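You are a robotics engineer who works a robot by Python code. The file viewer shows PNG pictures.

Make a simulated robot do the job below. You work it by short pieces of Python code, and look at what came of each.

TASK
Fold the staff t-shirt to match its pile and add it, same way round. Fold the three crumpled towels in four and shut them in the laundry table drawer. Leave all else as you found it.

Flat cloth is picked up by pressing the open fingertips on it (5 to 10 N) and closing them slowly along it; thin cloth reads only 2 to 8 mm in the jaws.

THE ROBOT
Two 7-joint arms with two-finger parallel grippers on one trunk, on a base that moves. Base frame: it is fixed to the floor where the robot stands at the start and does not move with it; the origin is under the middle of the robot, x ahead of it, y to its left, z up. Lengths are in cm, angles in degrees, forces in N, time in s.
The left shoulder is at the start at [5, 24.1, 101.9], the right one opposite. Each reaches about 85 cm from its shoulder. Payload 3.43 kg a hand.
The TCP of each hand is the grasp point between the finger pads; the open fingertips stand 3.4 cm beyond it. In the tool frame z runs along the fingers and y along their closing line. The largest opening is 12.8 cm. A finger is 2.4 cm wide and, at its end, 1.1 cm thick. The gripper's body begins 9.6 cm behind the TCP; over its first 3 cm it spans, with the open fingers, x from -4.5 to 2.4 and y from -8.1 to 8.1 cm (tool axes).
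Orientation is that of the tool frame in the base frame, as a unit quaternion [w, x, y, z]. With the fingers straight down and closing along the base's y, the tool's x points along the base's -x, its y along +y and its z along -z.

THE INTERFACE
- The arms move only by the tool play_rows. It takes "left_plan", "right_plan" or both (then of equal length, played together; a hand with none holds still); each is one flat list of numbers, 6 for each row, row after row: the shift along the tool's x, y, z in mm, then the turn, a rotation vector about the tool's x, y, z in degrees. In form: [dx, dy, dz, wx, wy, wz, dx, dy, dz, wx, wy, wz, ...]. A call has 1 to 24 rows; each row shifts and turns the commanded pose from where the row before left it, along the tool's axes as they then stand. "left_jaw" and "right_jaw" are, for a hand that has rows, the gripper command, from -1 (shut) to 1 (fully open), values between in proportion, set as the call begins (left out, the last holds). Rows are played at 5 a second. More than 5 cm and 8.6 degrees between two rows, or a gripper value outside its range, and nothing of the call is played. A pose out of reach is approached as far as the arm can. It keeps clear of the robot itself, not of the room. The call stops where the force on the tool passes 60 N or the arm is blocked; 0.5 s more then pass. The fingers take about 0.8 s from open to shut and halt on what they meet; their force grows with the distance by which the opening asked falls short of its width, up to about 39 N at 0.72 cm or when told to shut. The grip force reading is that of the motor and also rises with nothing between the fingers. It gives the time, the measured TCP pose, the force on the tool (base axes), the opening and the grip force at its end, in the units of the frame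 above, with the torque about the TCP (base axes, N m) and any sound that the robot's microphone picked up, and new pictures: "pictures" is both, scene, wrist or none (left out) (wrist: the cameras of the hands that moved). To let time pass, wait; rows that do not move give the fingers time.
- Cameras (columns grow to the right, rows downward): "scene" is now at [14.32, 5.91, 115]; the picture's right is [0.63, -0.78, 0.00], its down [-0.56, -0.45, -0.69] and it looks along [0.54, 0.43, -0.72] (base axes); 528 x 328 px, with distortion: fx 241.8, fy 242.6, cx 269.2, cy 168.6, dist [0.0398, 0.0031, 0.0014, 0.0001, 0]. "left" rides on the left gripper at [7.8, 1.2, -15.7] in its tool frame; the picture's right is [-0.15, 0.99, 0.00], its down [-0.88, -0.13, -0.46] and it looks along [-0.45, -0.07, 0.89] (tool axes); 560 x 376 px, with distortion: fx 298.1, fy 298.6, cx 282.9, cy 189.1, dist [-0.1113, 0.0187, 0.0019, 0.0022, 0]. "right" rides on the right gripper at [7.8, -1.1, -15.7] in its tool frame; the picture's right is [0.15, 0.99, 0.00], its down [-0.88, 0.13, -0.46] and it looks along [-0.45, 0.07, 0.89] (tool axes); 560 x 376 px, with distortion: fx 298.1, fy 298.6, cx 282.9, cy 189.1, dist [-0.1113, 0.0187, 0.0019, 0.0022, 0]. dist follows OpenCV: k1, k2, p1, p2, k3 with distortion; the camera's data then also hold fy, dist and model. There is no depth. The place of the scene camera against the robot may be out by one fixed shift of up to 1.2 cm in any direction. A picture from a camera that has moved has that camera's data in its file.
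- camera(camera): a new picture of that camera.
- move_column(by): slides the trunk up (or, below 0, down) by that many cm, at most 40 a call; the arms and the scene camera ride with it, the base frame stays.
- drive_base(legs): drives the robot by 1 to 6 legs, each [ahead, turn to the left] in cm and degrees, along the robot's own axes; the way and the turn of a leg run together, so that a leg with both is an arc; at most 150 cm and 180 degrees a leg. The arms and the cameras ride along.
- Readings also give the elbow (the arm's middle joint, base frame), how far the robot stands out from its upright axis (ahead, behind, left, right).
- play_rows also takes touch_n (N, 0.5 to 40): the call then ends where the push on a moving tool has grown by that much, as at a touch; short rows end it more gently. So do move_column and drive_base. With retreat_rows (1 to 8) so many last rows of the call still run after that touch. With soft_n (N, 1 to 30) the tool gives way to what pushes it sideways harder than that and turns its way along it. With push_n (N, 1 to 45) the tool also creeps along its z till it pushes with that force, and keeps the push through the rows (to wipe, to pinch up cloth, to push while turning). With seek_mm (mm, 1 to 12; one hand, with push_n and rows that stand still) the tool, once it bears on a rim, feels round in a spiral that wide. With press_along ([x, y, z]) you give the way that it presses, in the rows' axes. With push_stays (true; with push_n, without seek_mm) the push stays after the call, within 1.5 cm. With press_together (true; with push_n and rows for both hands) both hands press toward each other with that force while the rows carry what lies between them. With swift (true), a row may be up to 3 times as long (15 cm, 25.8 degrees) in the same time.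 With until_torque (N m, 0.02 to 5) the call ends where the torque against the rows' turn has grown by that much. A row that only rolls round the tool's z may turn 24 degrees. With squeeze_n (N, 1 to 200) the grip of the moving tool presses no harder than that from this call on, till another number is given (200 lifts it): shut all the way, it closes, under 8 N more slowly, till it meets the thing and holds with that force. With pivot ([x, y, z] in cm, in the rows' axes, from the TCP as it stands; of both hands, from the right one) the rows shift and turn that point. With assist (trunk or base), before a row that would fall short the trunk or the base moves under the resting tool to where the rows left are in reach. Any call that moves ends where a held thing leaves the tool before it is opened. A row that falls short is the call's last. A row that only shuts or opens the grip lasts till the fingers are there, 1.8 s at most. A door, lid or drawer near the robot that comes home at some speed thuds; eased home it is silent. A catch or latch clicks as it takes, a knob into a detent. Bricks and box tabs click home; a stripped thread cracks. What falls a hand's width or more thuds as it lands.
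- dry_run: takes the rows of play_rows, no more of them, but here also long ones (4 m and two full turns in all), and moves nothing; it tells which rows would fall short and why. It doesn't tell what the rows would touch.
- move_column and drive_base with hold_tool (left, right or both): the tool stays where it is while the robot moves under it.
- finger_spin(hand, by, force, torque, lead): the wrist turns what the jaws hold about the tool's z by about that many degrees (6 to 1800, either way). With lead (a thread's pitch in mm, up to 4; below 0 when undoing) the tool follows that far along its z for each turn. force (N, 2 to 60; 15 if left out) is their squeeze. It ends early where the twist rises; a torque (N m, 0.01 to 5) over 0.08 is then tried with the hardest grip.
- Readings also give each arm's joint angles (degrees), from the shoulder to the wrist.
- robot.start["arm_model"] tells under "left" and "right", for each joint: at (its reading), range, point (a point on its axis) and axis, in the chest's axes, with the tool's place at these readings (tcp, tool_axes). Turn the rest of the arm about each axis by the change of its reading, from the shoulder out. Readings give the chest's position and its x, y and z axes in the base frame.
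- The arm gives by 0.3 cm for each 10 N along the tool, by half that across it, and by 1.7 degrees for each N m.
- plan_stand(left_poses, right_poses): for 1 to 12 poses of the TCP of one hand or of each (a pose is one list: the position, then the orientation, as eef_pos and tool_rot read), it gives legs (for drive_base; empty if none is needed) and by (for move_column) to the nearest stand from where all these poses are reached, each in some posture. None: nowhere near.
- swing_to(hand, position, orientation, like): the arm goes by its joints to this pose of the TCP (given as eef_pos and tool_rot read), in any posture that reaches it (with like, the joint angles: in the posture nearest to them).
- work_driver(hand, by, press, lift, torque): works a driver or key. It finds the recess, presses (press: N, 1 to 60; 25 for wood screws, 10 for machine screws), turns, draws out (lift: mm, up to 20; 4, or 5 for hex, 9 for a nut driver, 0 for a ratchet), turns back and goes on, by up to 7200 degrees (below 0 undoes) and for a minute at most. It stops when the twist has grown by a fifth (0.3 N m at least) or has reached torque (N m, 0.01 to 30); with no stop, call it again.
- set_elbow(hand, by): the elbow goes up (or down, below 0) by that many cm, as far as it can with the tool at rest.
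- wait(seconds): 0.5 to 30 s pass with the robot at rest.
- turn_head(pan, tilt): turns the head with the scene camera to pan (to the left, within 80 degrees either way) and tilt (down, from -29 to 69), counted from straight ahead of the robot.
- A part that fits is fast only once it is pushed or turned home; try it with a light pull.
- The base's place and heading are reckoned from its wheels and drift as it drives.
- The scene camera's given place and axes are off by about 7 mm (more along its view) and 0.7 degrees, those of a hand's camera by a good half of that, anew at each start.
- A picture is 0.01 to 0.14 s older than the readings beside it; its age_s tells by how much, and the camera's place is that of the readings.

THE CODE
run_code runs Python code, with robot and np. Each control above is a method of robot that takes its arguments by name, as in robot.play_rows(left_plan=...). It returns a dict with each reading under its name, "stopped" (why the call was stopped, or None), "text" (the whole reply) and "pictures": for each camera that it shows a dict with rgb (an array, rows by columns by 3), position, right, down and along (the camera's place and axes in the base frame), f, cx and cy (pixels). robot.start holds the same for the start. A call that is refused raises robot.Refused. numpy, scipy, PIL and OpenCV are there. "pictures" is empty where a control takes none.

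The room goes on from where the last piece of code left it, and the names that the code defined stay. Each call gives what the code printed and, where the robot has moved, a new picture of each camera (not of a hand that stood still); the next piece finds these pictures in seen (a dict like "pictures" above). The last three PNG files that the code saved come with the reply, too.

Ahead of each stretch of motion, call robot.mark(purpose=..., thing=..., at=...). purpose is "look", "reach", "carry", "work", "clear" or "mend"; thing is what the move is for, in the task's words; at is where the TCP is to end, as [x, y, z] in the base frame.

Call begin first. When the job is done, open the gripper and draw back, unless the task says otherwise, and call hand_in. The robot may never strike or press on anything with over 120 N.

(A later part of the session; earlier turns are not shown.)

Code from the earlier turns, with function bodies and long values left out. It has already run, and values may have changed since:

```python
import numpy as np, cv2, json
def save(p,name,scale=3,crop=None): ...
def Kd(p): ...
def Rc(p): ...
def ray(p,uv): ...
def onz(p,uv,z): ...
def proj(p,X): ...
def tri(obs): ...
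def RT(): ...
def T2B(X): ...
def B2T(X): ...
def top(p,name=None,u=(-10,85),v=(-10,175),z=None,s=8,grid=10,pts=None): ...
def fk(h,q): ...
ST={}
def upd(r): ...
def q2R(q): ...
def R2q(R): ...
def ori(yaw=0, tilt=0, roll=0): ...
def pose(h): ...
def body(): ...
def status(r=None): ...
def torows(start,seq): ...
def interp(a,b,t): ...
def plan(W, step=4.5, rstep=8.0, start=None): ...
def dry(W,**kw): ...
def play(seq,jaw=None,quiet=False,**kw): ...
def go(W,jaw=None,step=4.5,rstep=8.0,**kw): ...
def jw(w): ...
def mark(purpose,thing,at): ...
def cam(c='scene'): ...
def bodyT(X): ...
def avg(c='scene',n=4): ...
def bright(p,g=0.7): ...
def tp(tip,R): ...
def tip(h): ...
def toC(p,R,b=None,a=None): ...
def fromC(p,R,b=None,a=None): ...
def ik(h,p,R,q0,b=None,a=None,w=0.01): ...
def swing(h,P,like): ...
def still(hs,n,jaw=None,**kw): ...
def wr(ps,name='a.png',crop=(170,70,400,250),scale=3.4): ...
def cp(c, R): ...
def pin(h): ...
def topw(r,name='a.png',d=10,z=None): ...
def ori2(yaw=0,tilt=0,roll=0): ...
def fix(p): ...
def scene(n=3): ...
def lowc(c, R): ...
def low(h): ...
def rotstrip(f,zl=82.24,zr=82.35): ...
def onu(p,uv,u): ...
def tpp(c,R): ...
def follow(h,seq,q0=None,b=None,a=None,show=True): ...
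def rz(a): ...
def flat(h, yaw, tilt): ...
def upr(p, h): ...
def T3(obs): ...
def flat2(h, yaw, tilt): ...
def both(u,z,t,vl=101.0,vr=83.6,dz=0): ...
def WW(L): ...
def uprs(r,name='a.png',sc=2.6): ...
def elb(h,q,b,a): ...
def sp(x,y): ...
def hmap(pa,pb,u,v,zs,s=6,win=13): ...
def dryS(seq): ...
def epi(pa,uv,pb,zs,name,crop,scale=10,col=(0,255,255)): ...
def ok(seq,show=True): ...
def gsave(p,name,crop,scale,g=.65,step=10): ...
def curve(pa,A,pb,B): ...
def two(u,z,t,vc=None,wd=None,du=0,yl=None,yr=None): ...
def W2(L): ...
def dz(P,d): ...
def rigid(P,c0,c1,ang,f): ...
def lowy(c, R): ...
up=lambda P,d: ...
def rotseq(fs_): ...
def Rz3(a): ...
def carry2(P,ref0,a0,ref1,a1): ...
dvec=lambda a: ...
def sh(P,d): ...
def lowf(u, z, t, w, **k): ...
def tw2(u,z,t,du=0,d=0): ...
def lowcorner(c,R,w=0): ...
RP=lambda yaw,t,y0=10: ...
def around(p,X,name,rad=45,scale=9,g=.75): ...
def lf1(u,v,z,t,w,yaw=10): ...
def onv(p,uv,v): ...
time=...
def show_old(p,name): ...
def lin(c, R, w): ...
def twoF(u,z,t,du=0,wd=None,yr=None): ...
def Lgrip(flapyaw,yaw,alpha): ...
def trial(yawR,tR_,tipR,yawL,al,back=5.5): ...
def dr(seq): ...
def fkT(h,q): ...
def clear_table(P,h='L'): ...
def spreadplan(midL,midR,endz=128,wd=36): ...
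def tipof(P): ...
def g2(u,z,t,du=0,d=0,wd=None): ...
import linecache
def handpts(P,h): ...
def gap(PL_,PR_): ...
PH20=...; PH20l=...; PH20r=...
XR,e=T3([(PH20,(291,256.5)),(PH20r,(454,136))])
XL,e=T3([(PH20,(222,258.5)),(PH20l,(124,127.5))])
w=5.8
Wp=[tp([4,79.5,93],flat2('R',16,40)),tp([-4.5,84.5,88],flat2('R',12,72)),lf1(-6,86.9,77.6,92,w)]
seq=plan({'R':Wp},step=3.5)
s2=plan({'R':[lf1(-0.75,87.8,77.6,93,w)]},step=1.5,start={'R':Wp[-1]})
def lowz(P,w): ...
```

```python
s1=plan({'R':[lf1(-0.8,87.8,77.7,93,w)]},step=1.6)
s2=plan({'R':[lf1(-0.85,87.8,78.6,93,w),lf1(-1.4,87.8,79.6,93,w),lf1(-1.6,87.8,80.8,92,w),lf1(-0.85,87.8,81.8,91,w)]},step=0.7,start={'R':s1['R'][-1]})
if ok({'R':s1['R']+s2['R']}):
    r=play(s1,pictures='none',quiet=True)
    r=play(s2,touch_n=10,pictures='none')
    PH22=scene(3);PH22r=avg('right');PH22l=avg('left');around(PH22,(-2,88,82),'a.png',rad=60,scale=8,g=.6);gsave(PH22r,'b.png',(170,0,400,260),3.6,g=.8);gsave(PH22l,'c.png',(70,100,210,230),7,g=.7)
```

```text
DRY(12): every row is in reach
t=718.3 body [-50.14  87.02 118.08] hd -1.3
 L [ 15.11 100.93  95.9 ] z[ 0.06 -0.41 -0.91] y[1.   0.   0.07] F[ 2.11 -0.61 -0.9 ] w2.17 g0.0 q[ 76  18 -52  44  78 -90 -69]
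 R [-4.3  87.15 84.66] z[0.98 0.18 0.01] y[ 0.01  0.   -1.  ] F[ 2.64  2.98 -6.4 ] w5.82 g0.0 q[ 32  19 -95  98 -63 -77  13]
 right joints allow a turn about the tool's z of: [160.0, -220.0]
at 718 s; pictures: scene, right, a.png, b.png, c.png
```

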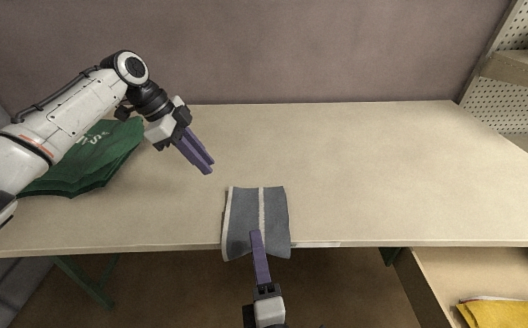

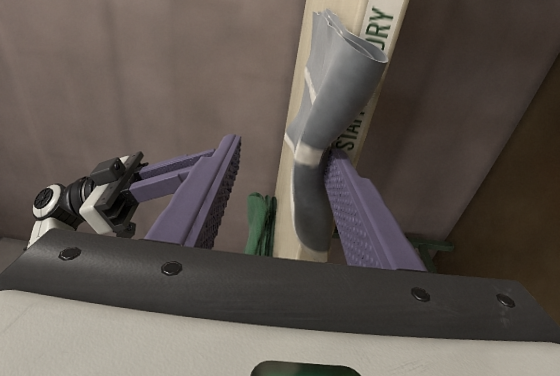

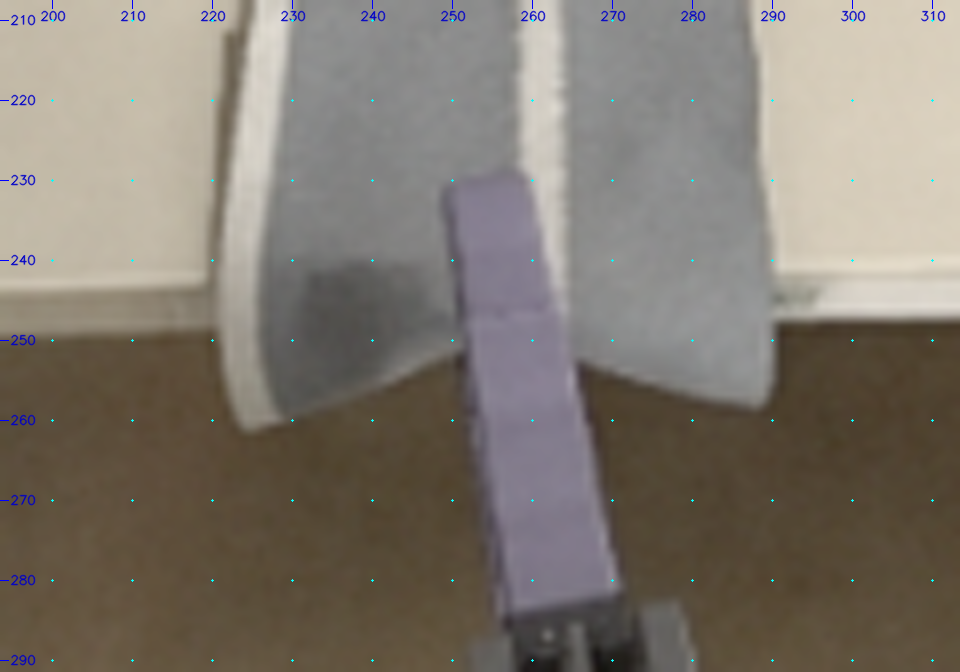

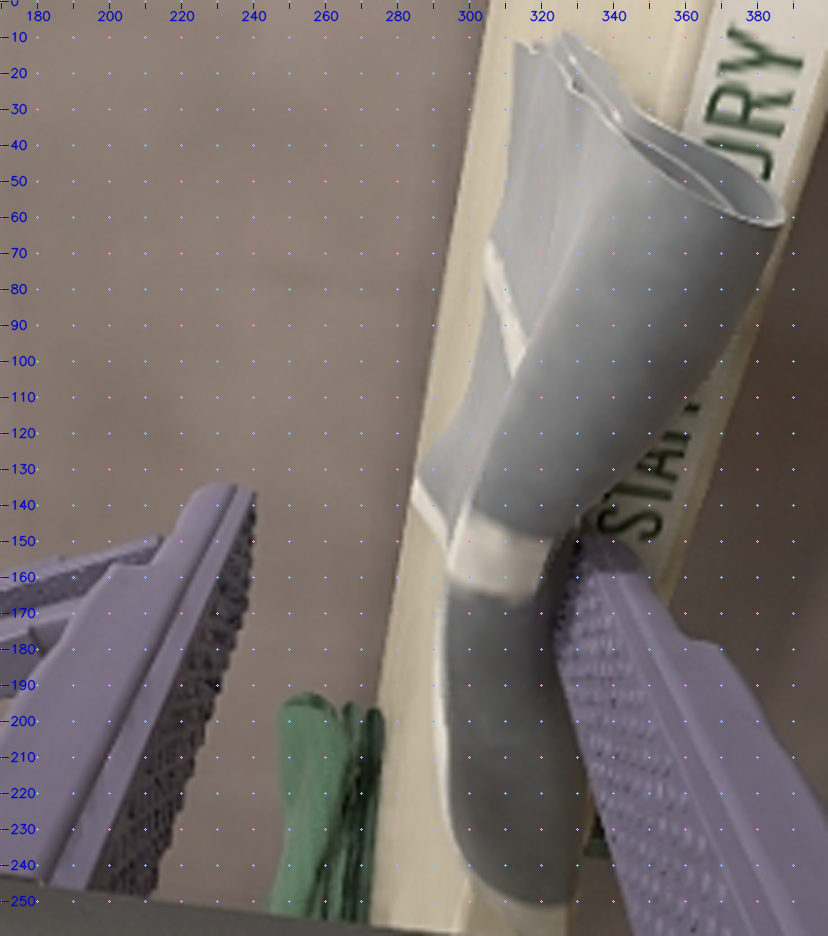

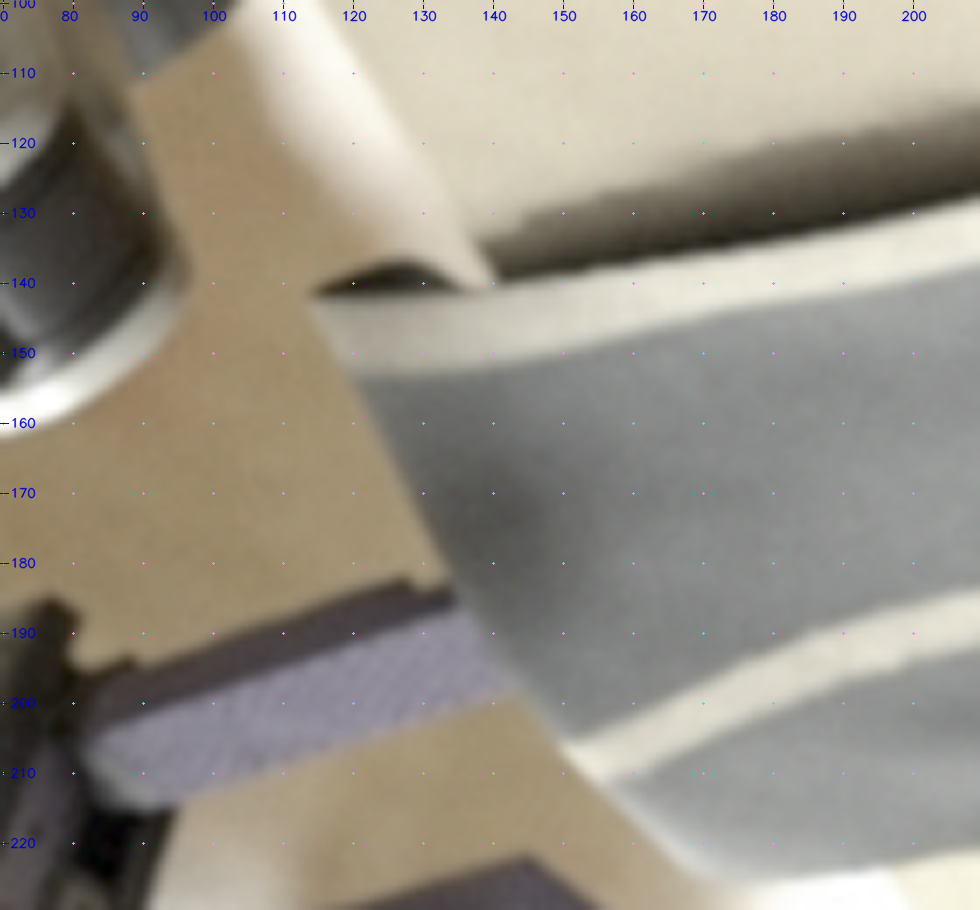

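```python
P=tp([-0.55,87.85,82.35],flat2('R',10,90));P0=pose('R')
n=14;seq={'R':[interp(P0,P,min(1,max(0,(i-1)/12))) for i in range(1,n+1)]}
mark('work','grey towel, folded: grip its crease',P[0])
r=play(seq,jaw={'R':-1},squeeze_n=16,pictures='none')
r=still('R',1,jaw=-1,squeeze_n=200,pictures='none')
PH23=scene(3);PH23r=avg('right');around(PH23,(-2,88,82),'a.png',rad=60,scale=8,g=.6);gsave(PH23r,'b.png',(170,0,400,260),3.6,g=.8)
```

```text
t=724.2 body [-50.14  87.02 118.08] hd -1.3
 L [ 15.09 100.94  95.91] z[ 0.06 -0.41 -0.91] y[1.   0.   0.07] F[ 2.11 -0.61 -1.  ] w2.17 g0.1 q[ 76  18 -52  44  78 -90 -69]
 R [-3.96 87.2  82.41] z[0.98 0.18 0.01] y[ 0.01  0.   -1.  ] F[ 2.28  3.19 -6.5 ] w0.33 g16.5 q[ 30  18 -95  93 -65 -76  16]
 right joints allow a turn about the tool's z of: [160.0, -220.0]
t=724.9 body [-50.14  87.02 118.08] hd -1.3
 L [ 15.09 100.93  95.91] z[ 0.06 -0.41 -0.91] y[1.   0.   0.07] F[ 2.02 -0.59 -1.1 ] w2.17 g0.0 q[ 76  18 -52  44  78 -90 -69]
 R [-3.9  87.23 82.43] z[0.99 0.17 0.01] y[ 0.01  0.   -1.  ] F[ 2.14  3.44 -6.6 ] w0.30 g38.4 q[ 30  18 -95  92 -65 -76  16]
 right joints allow a turn about the tool's z of: [160.0, -220.0]
at 725 s; pictures: scene, right, a.png, b.png
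```

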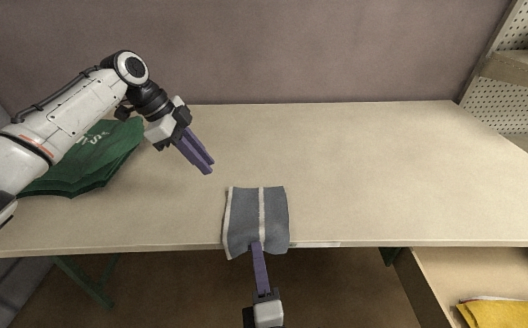

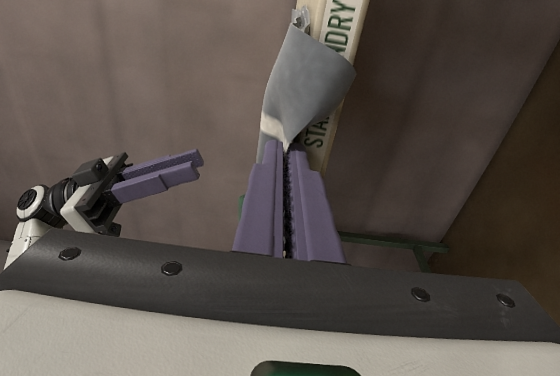

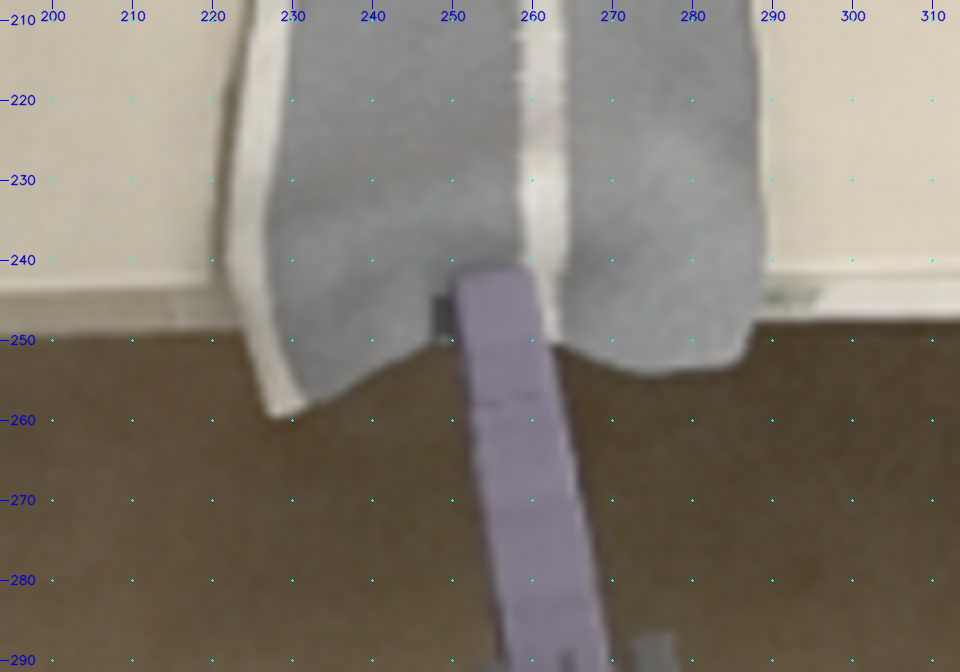

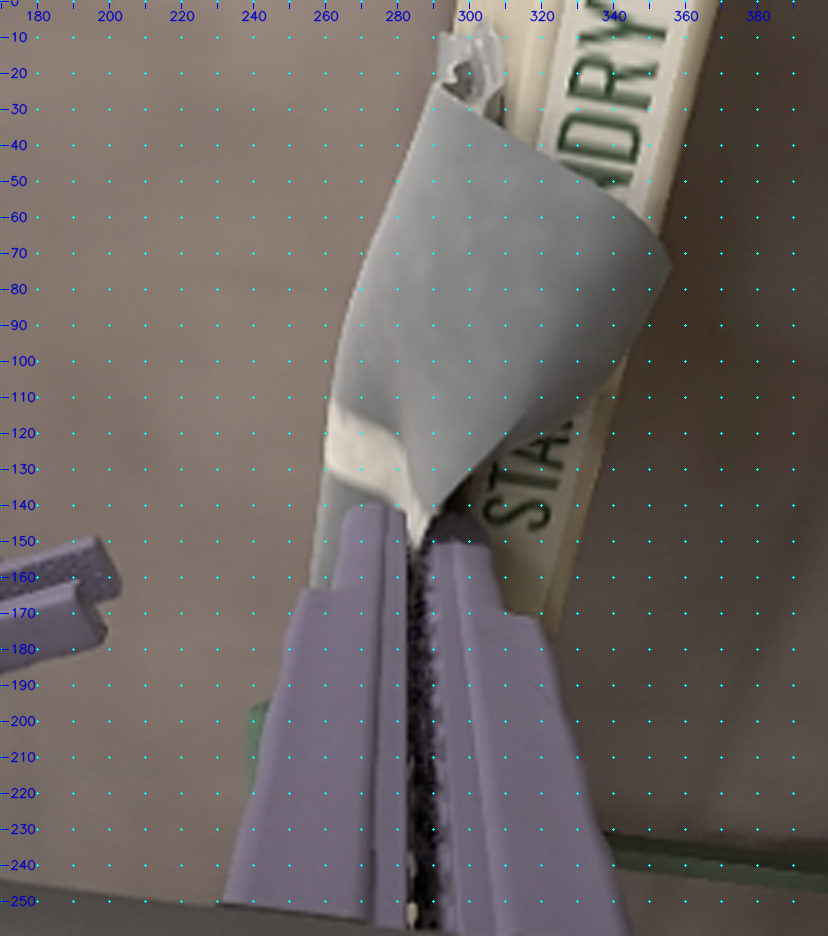

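```python
Wp=[tp([1.5,87.3,89],RP(0,72)),tp([6,85.5,98],RP(0,58)),tp([10,81,107],RP(-6,46)),tp([8,66,107.5],RP(-30,32)),tp([-2,51,107],RP(-62,18)),tp([-12,43,104.5],RP(-84,8)),tp([-15,40.3,94],RP(-90,4))]
seq=plan({'R':Wp},step=[2.6,2.6,2.6,3.4,3.4,3,2.2],rstep=6)
if ok(seq):
    mark('carry','grey towel, folded: onto the others in the drawer',Wp[-1][0])
    r=play(seq,pictures='none')
    r=upd(robot.turn_head(pan=-52,tilt=42))
    time.sleep(1)
    PH24=scene(4);PH24r=avg('right');gsave(PH24,'a.png',(240,110,380,260),6,g=.6);save(bright(PH24r,.8),'b.png',2)
```

```text
DRY(36): every row is in reach
t=733.2 body [-50.14  87.02 118.04] hd -1.3
 L [ 15.1  100.94  95.9 ] z[ 0.06 -0.41 -0.91] y[1.   0.   0.07] F[ 0.91  0.26 -2.2 ] w2.17 g0.1 q[ 77  19 -54  44  79 -90 -69]
 R [-15.4   40.54  97.57] z[ 0.17 -0.07 -0.98] y[-0.    1.   -0.07] F[ 1.82  1.97 -0.8 ] w0.28 g39.4 q[ 83  96 -78 121  85 -86  23]
 right joints allow a turn about the tool's z of: [140.0, -190.0]
at 735 s; pictures: scene, right, a.png, b.png
```

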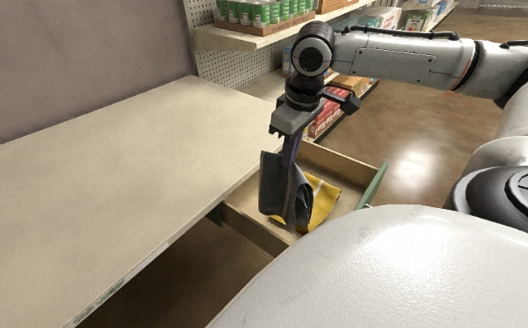

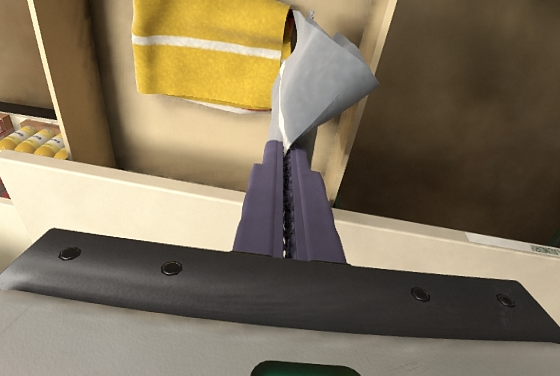

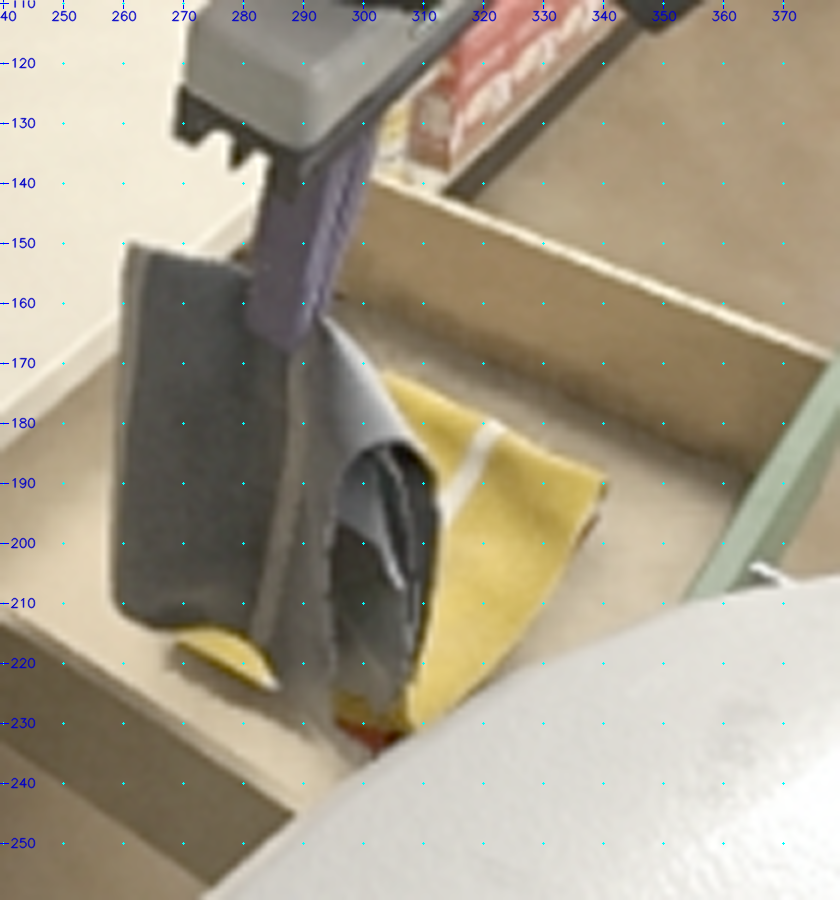

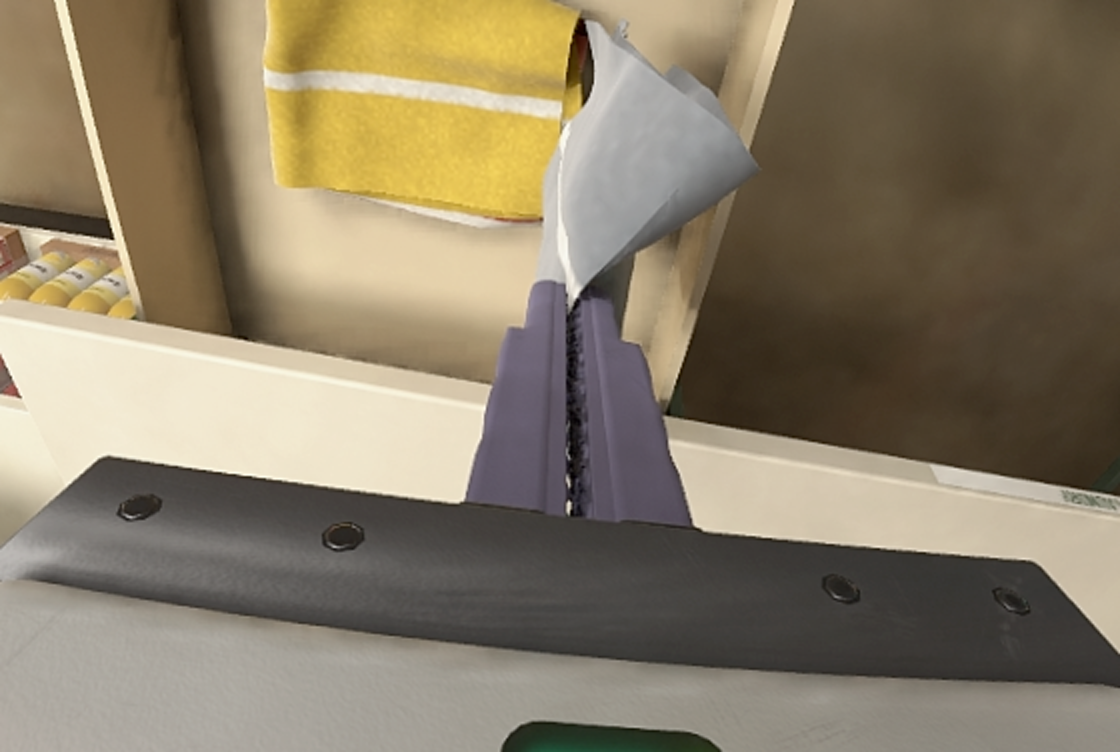

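```python
print(onv(PH24,[(260,212),(281,216)],41),onv(PH24,[(297,235),(306,228)],43))
U_=-15.0
Wl=[tp([U_,39.8,91.5],RP(-90,4)),tp([U_,36.9,88.0],RP(-90,2)),tp([U_,28.6,81.0],RP(-90,-5)),tp([U_,22.0,74.4],RP(-90,-10)),tp([U_,19.7,71.3],RP(-90,-12))]
seq=plan({'R':Wl},step=1.5,rstep=4)
if ok(seq):
    mark('carry','grey towel, folded: onto the others in the drawer',Wl[-1][0])
    r=play(seq,pictures='none')
    PH25=scene(4);PH25r=avg('right');gsave(PH25,'a.png',(240,130,380,260),6.5,g=.6);save(bright(PH25r,.8),'b.png',2)
```

```text
[[ -6.29  41.    70.36]
 [-14.19  41.    74.55]] [[-20.94  43.    73.56]
 [-23.18  43.    78.82]]
DRY(24): every row is in reach
t=740.2 body [-50.14  87.02 118.04] hd -1.3
 L [ 15.1  100.94  95.9 ] z[ 0.06 -0.41 -0.91] y[1.   0.   0.07] F[ 1.15 -0.33 -1.8 ] w2.17 g0.0 q[ 77  19 -54  44  79 -90 -69]
 R [-15.58  19.1   74.68] z[ 0.17  0.19 -0.97] y[0.   0.98 0.2 ] F[ 0.38  3.12 -1.2 ] w0.28 g39.3 q[ 56  74 -96  40 133 -60 -50]
 right joints allow a turn about the tool's z of: [230.0, -120.0]
at 741 s; pictures: scene, right, a.png, b.png
```

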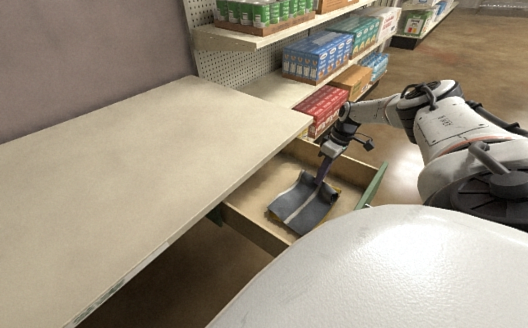

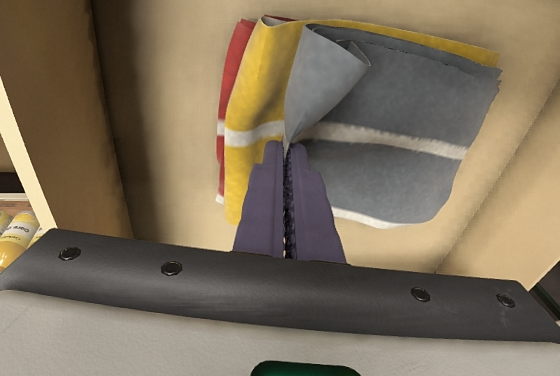

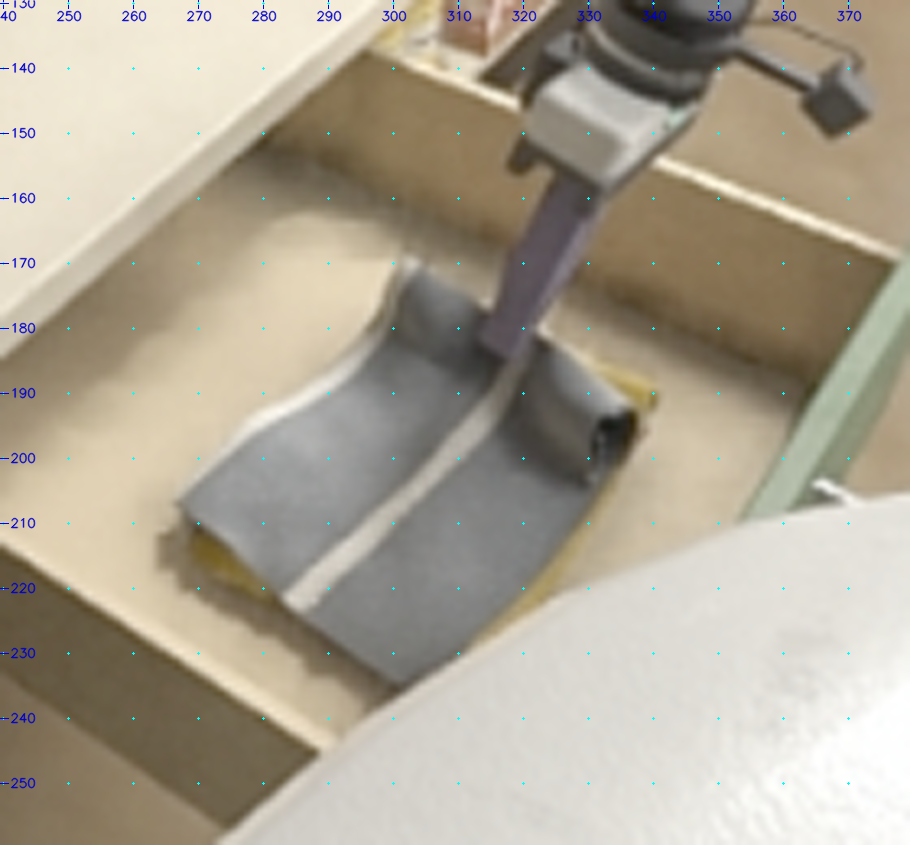

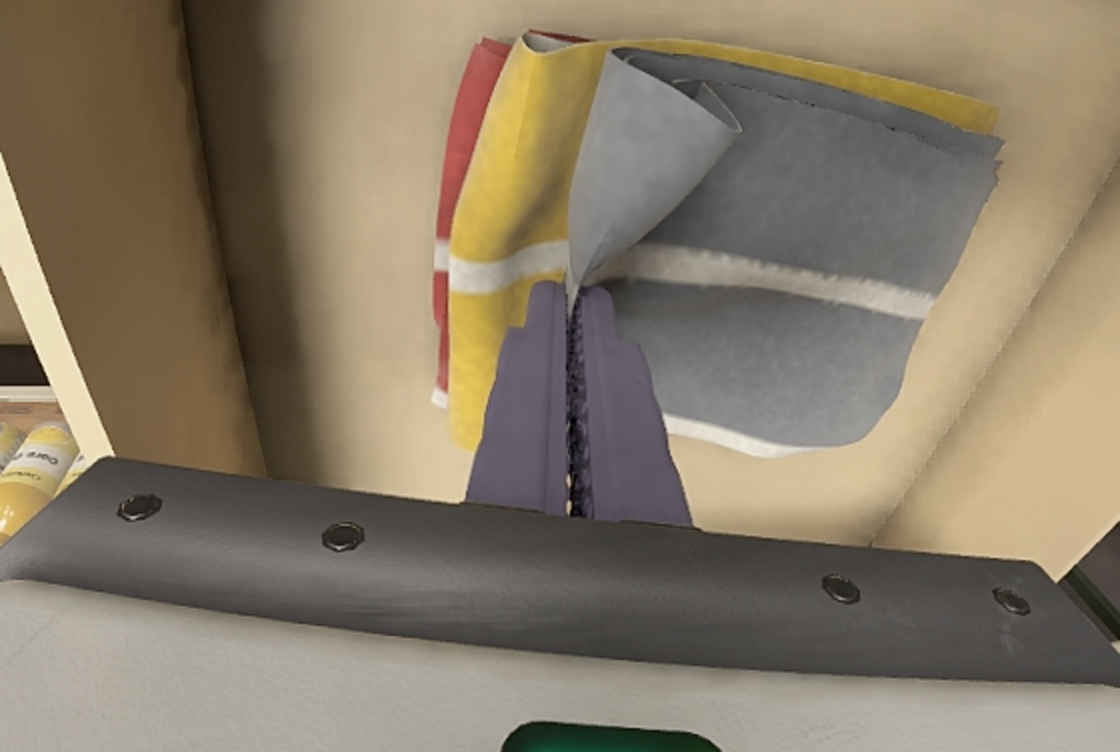

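```python
chosen=None
for yw,t,v in ((-68,-22,17.6),(-68,-18,17.7),(-70,-14,17.8),(-72,-10,17.8)):
    P=tp([U_,v,70.9],RP(yw,t));seq=plan({'R':[P]},step=0.6,rstep=4);tt=dr(seq);print(yw,t,tt[:120])
    if 'short' not in tt: chosen=seq;break
if chosen:
    r=play(chosen,pictures='none')
    PH26=scene(4);PH26r=avg('right');gsave(PH26,'a.png',(240,130,380,260),6.5,g=.6);save(bright(PH26r,.8),'b.png',2)
```

```text
-68 -22 right hand would fall short: row 3, 4, 5, 6, 7 (row 3: the arm is stretched; short by 0.4 cm and 3.0 degrees; no clear p
-68 -18 right hand would fall short: row 3, 4, 5, 6 (row 3: the arm is stretched; short by 0.6 cm and 4.0 degrees; no clear post
-70 -14 right hand would fall short: row 4, 5, 6 (row 4: the arm is stretched; short by 0.4 cm and 3.0 degrees; the last pose is
-72 -10 right hand would fall short: row 5 (row 5: joint 4 at its end (1 is at the shoulder); short by 0.7 cm and 4.0 degrees; t
at 741 s; pictures: scene
```

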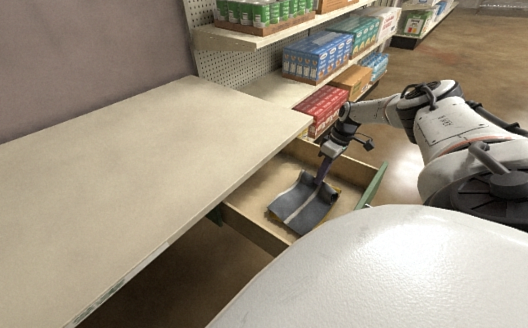

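```python
for yw,t,v,y0,u in ((-72,-10,18.0,16,-15.3),(-72,-6,17.8,12,-15.2),(-70,-12,18.0,20,-15.3),(-78,-10,18,14,-15.2),(-90,-12,17.8,14,-15.2),(-66,-4,17.8,14,-15.2),(-72,-14,18,24,-15.3)):
    P=tp([u,v,71.2],RP(yw,t,y0));seq=plan({'R':[P]},step=0.6,rstep=4);print(yw,t,v,y0,dr(seq)[:150])
print(B2T(ST['left_elbow']),B2T(ST['right_elbow']))
```

```text
-72 -10 18.0 16 every row is in reach
-72 -6 17.8 12 every row is in reach
-70 -12 18.0 20 right hand would fall short: row 5, 6 (row 5: the arm is stretched; short by 0.3 cm and 3.0 degrees; the last pose is in reach with the trunk moved by
-78 -10 18 14 every row is in reach
-90 -12 17.8 14 every row is in reach
-66 -4 17.8 14 every row is in reach
-72 -14 18 24 right hand would fall short: row 5, 6 (row 5: joint 4 at its end (1 is at the shoulder); short by 0.5 cm and 3.0 degrees; the last pose is in reach wi
[-14.83 118.86 112.4 ] [-37.89  33.4  112.1 ]
at 741 s; pictures: scene
```

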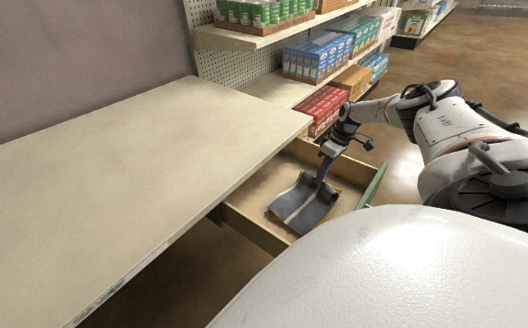

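```python
P=tp([-15.3,18.0,71.2],RP(-72,-10,16));seq=plan({'R':[P]},step=0.5,rstep=4)
if ok(seq):
    r=play(seq,pictures='none')
    PH26=scene(4);PH26r=avg('right');gsave(PH26,'a.png',(240,130,380,260),6.5,g=.6);save(bright(PH26r,.8),'b.png',2)
```

```text
DRY(5): every row is in reach
t=742.4 body [-50.14  87.02 118.01] hd -1.3
 L [ 15.1  100.94  95.89] z[ 0.06 -0.41 -0.91] y[1.   0.   0.07] F[ 1.07 -0.62 -1.9 ] w2.17 g0.1 q[ 77  19 -54  44  79 -90 -69]
 R [-16.05  17.13  74.38] z[ 0.21  0.25 -0.94] y[-0.31  0.93  0.18] F[ 1.62  3.8  -0.7 ] w0.28 g39.0 q[ 51  61 -92   9 144 -75 -84]
 right joints allow a turn about the tool's z of: [250.0, -90.0]
at 742 s; pictures: scene, right, a.png, b.png
```

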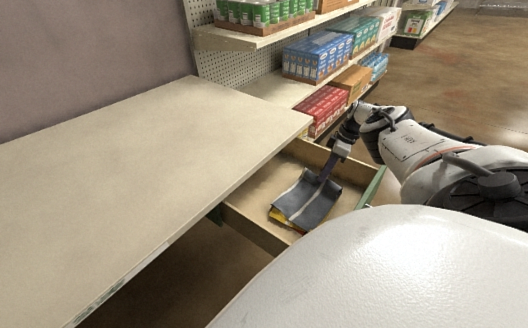

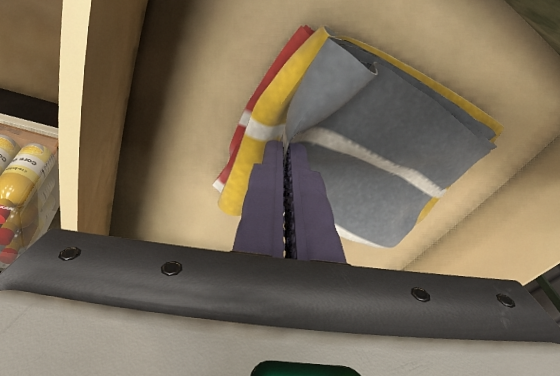

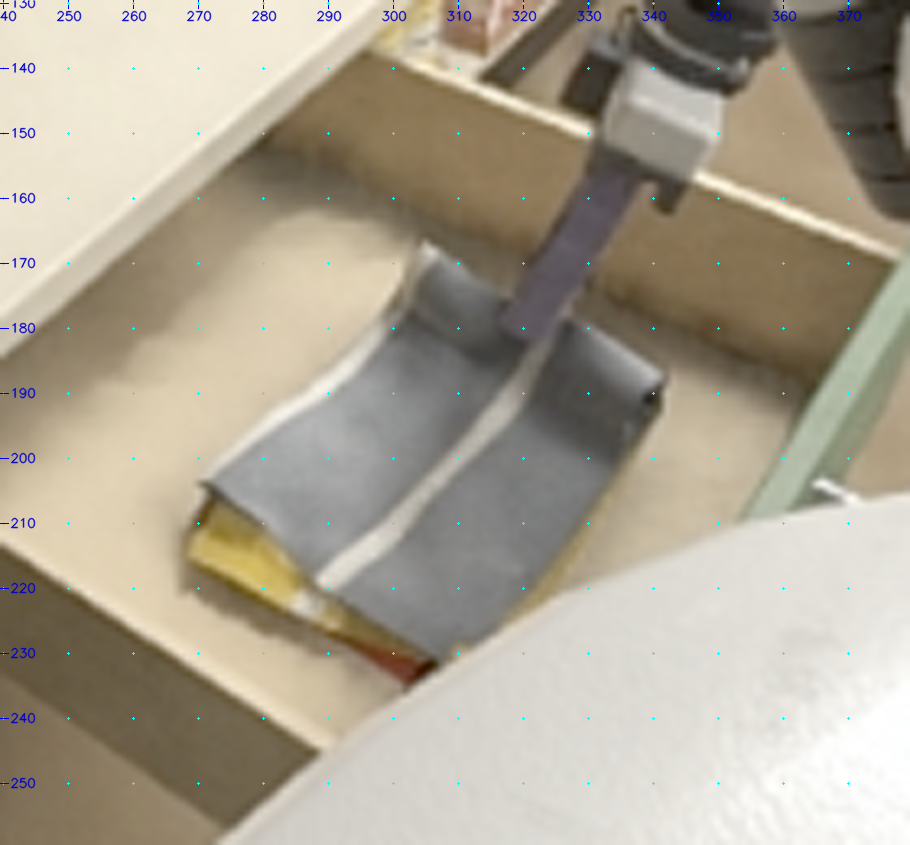

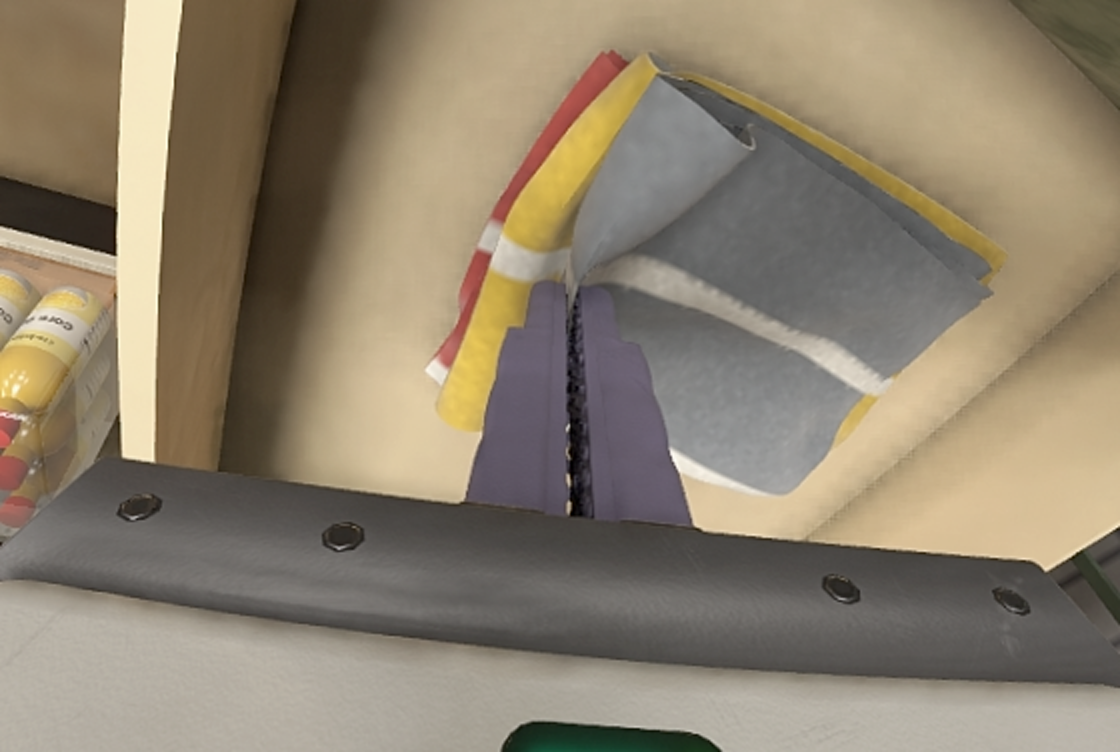

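```python
Wr=[tp([-15.5,16.3,71.7],RP(-84,-2,14)),tp([-15.5,14.6,73.6],RP(-88,3,12)),tp([-15.3,15,80],RP(-88,6,10)),tp([-17,23,92],RP(-78,16))]
st=[0.6,0.9,3,4]
seq=plan({'R':Wr},step=st,rstep=5)
if ok(seq):
    mark('clear','grey towel',Wr[-1][0])
    r=still('R',2,jaw=jw(1.9),pictures='none')
    r=go({'R':Wr},step=st,rstep=5,pictures='none')
    PH27=scene(6);PH27r=avg('right',6);gsave(PH27,'a.png',(240,130,380,260),6.5,g=.6);save(bright(PH27r,.8),'b.png',2)
```

```text
DRY(13): every row is in reach
t=743.4 body [-50.14  87.02 118.01] hd -1.3
 L [ 15.1  100.94  95.9 ] z[ 0.06 -0.41 -0.91] y[1.   0.   0.07] F[ 1.19 -0.55 -1.8 ] w2.17 g0.1 q[ 77  19 -54  44  79 -90 -69]
 R [-16.05  17.14  74.37] z[ 0.21  0.25 -0.94] y[-0.31  0.93  0.18] F[ 1.32  3.47 -0.6 ] w1.88 g0.0 q[ 51  61 -92   9 144 -75 -83]
 right joints allow a turn about the tool's z of: [250.0, -90.0]
t=746.7 body [-50.14  87.02 117.93] hd -1.3
 L [ 15.11 100.92  95.89] z[ 0.06 -0.41 -0.91] y[1.   0.   0.07] F[ 1.6   0.47 -1.1 ] w2.17 g0.1 q[ 77  19 -54  44  79 -90 -69]
 R [-17.68  23.71  95.26] z[ 0.22 -0.23 -0.95] y[-0.2   0.94 -0.28] F[1.06 2.92 0.4 ] w1.88 g0.1 q[ 75 106 -80 104  80 -72 -14]
 right joints allow a turn about the tool's z of: [180.0, -160.0]
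at 747 s; pictures: scene, right, a.png, b.png
```

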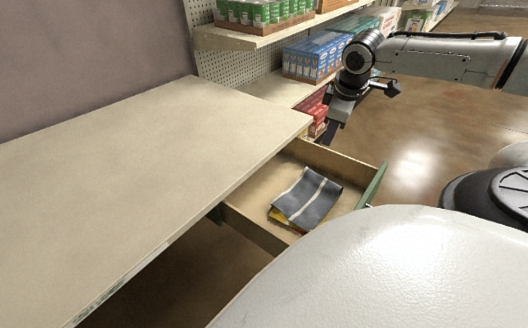

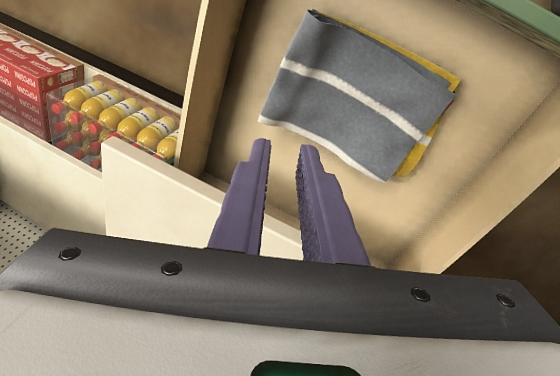

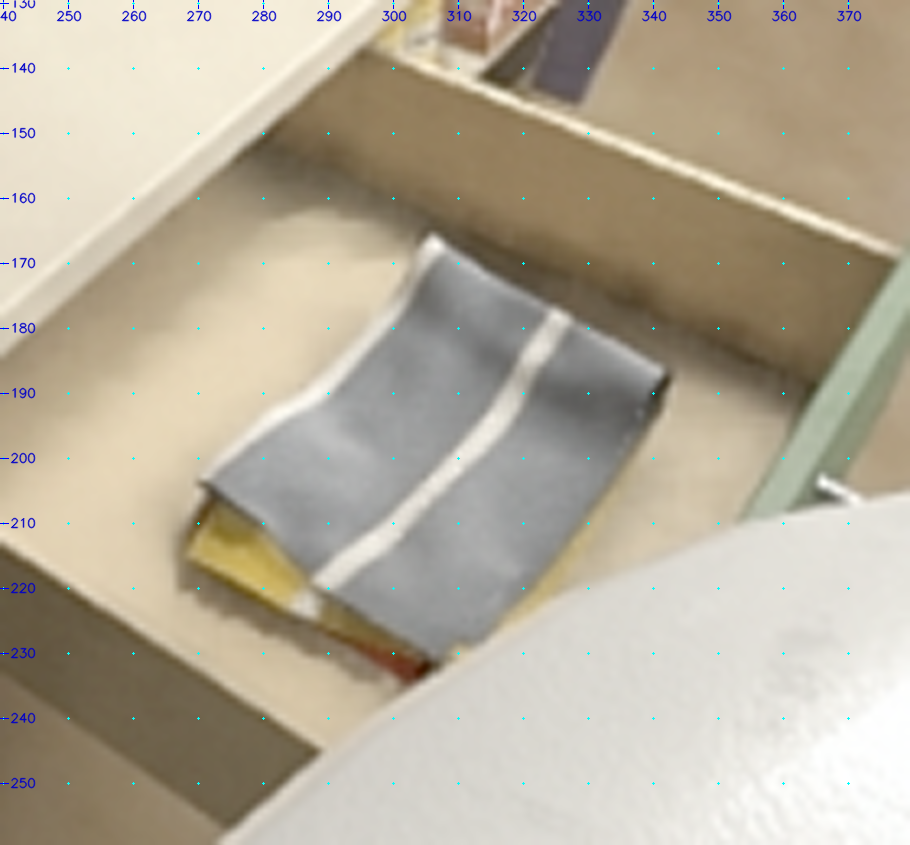

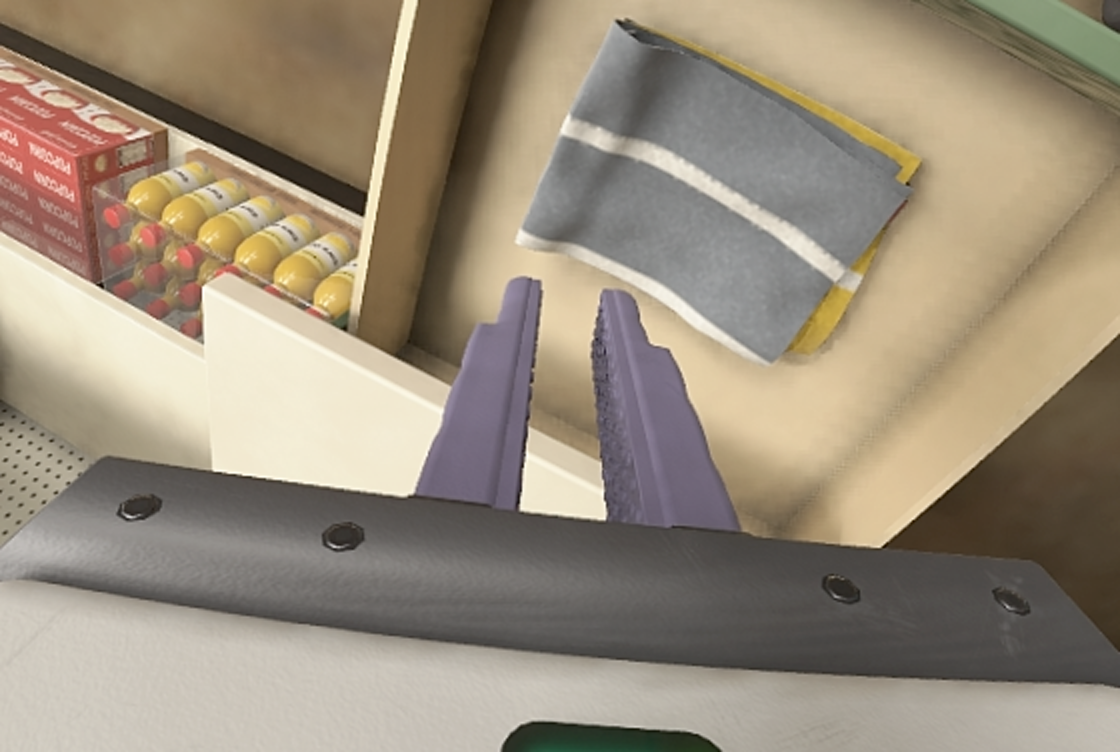

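```python
for nm,a,b in (('crease far',(306.5,165.5),(257.5,120)),('crease near',(342,187),(309,11)),('free far',(270.5,204),(386,182)),('free near',(306,231),(455,96)),('stripe crease',(326,177.5),(283,63)),('stripe free',(289,219.5),(424,141))):
    print(nm,T3([(PH27,a),(PH27r,b)]))
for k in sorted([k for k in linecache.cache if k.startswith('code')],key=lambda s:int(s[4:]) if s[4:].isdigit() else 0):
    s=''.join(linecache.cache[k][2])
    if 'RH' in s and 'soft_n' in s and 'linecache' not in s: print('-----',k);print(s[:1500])
```

```text
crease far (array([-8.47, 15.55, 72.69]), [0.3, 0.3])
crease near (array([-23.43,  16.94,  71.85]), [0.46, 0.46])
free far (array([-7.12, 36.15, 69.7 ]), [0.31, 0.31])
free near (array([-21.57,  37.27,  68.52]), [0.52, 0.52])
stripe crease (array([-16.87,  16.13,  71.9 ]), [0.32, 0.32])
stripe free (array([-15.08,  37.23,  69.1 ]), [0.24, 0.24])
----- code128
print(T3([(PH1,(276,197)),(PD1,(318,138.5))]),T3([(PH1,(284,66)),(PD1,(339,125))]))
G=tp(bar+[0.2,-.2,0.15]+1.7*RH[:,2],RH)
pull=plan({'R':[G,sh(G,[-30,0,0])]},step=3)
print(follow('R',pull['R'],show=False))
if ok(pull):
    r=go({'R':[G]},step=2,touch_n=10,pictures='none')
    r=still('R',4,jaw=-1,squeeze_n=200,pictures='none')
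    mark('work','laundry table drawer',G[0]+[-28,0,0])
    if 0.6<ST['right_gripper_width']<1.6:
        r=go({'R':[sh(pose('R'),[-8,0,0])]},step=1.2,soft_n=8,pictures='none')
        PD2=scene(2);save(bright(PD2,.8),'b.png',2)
at 747 s; pictures: none, as the robot has not moved
```

```python
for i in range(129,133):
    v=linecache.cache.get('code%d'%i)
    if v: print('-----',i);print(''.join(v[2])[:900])
RH=flat('R',-12,72)
G=(np.array([-37.85,28.4,74.5]),RH);pre=(G[0]-5.5*RH[:,2],RH)
Wp=[tp([-28,27,92],interp(pose('R'),G,.5)[1]),tp([-38.5,29.5,85.5],RH),pre]
seq=plan({'R':Wp},step=3.5)
push=plan({'R':[G,sh(G,[33.9,0,0])]},step=4,start={'R':pre})
print(follow('R',Wp));print(dr({'R':seq['R']+push['R']}))
```

```text
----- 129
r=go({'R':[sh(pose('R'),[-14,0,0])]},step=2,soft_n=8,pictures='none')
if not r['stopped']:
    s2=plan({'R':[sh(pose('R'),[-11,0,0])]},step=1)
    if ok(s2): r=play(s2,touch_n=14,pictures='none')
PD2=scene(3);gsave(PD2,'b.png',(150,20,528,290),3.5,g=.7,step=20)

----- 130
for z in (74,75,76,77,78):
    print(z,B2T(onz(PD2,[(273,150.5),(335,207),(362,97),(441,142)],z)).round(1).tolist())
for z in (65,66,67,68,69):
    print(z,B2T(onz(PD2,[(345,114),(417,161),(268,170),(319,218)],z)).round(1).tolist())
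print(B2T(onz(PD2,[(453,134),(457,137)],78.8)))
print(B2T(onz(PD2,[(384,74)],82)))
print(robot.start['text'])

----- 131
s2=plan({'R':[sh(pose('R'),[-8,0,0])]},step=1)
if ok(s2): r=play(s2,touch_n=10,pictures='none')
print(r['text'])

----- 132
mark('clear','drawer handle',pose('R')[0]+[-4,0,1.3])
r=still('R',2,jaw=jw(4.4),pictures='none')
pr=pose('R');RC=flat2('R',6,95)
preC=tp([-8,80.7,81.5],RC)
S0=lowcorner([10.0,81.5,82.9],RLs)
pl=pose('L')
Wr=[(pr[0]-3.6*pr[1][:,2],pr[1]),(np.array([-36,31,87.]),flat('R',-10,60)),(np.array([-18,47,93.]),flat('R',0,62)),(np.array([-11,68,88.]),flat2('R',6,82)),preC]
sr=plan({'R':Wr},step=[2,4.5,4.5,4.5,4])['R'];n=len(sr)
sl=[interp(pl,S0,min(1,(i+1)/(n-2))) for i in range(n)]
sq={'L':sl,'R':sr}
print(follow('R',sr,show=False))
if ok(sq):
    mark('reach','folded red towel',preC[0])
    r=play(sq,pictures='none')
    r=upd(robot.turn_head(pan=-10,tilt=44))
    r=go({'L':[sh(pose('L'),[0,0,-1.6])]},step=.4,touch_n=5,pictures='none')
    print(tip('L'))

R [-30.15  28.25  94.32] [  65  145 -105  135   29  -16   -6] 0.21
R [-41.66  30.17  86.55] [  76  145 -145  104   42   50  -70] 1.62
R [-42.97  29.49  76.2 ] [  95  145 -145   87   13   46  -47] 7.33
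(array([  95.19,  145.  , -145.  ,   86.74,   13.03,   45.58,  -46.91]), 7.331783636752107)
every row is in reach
at 747 s; pictures: scene
```

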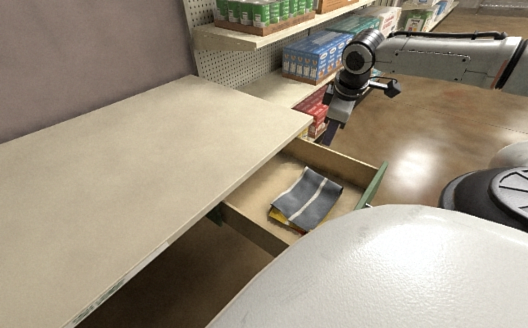

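```python
n=len(seq['R']);L0=pose('L');LE=tp([-6,106,101],flat2('L',-22,38))
sq={'R':seq['R'],'L':[interp(L0,LE,(i+1)/n) for i in range(n)]}
if ok(sq):
    mark('reach','laundry table drawer: handle',G[0])
    r=play(sq,jaw={'R':jw(4.4),'L':jw(6)},pictures='none')
    PK1=avg('right',4);PK1s=scene(4);save(bright(PK1,.8),'a.png',2);save(bright(PK1s,.8),'b.png',2)
    print(proj(PK1,T2B([[-36.2,22,73.9],[-36.2,33,73.9]])),B2T(ST['right_elbow']))
```

```text
DRY(13): every row is in reach
t=752.3 body [-50.15  87.03 118.02] hd -1.3
 L [ -7.97 107.35 103.48] z[ 0.58 -0.38 -0.73] y[0.78 0.   0.62] F[ 3.18 -0.51 -1.6 ] w5.97 g0.0 q[ 46  78 -36 142  72 -65 -33]
 R [-42.96  29.62  76.1 ] z[ 0.93 -0.2  -0.31] y[-0.3   0.06 -0.95] F[ 3.3   4.56 -4.4 ] w4.38 g0.0 q[  -9   75 -114   81  105  106  -89]
 left joints allow a turn about the tool's z of: [140.0, -210.0] | right joints allow a turn about the tool's z of: [260.0, -80.0]
[[289.12  67.14]
 [278.02 203.7 ]] [-48.71  33.42 108.6 ]
at 752 s; pictures: scene, right, left, a.png, b.png
```

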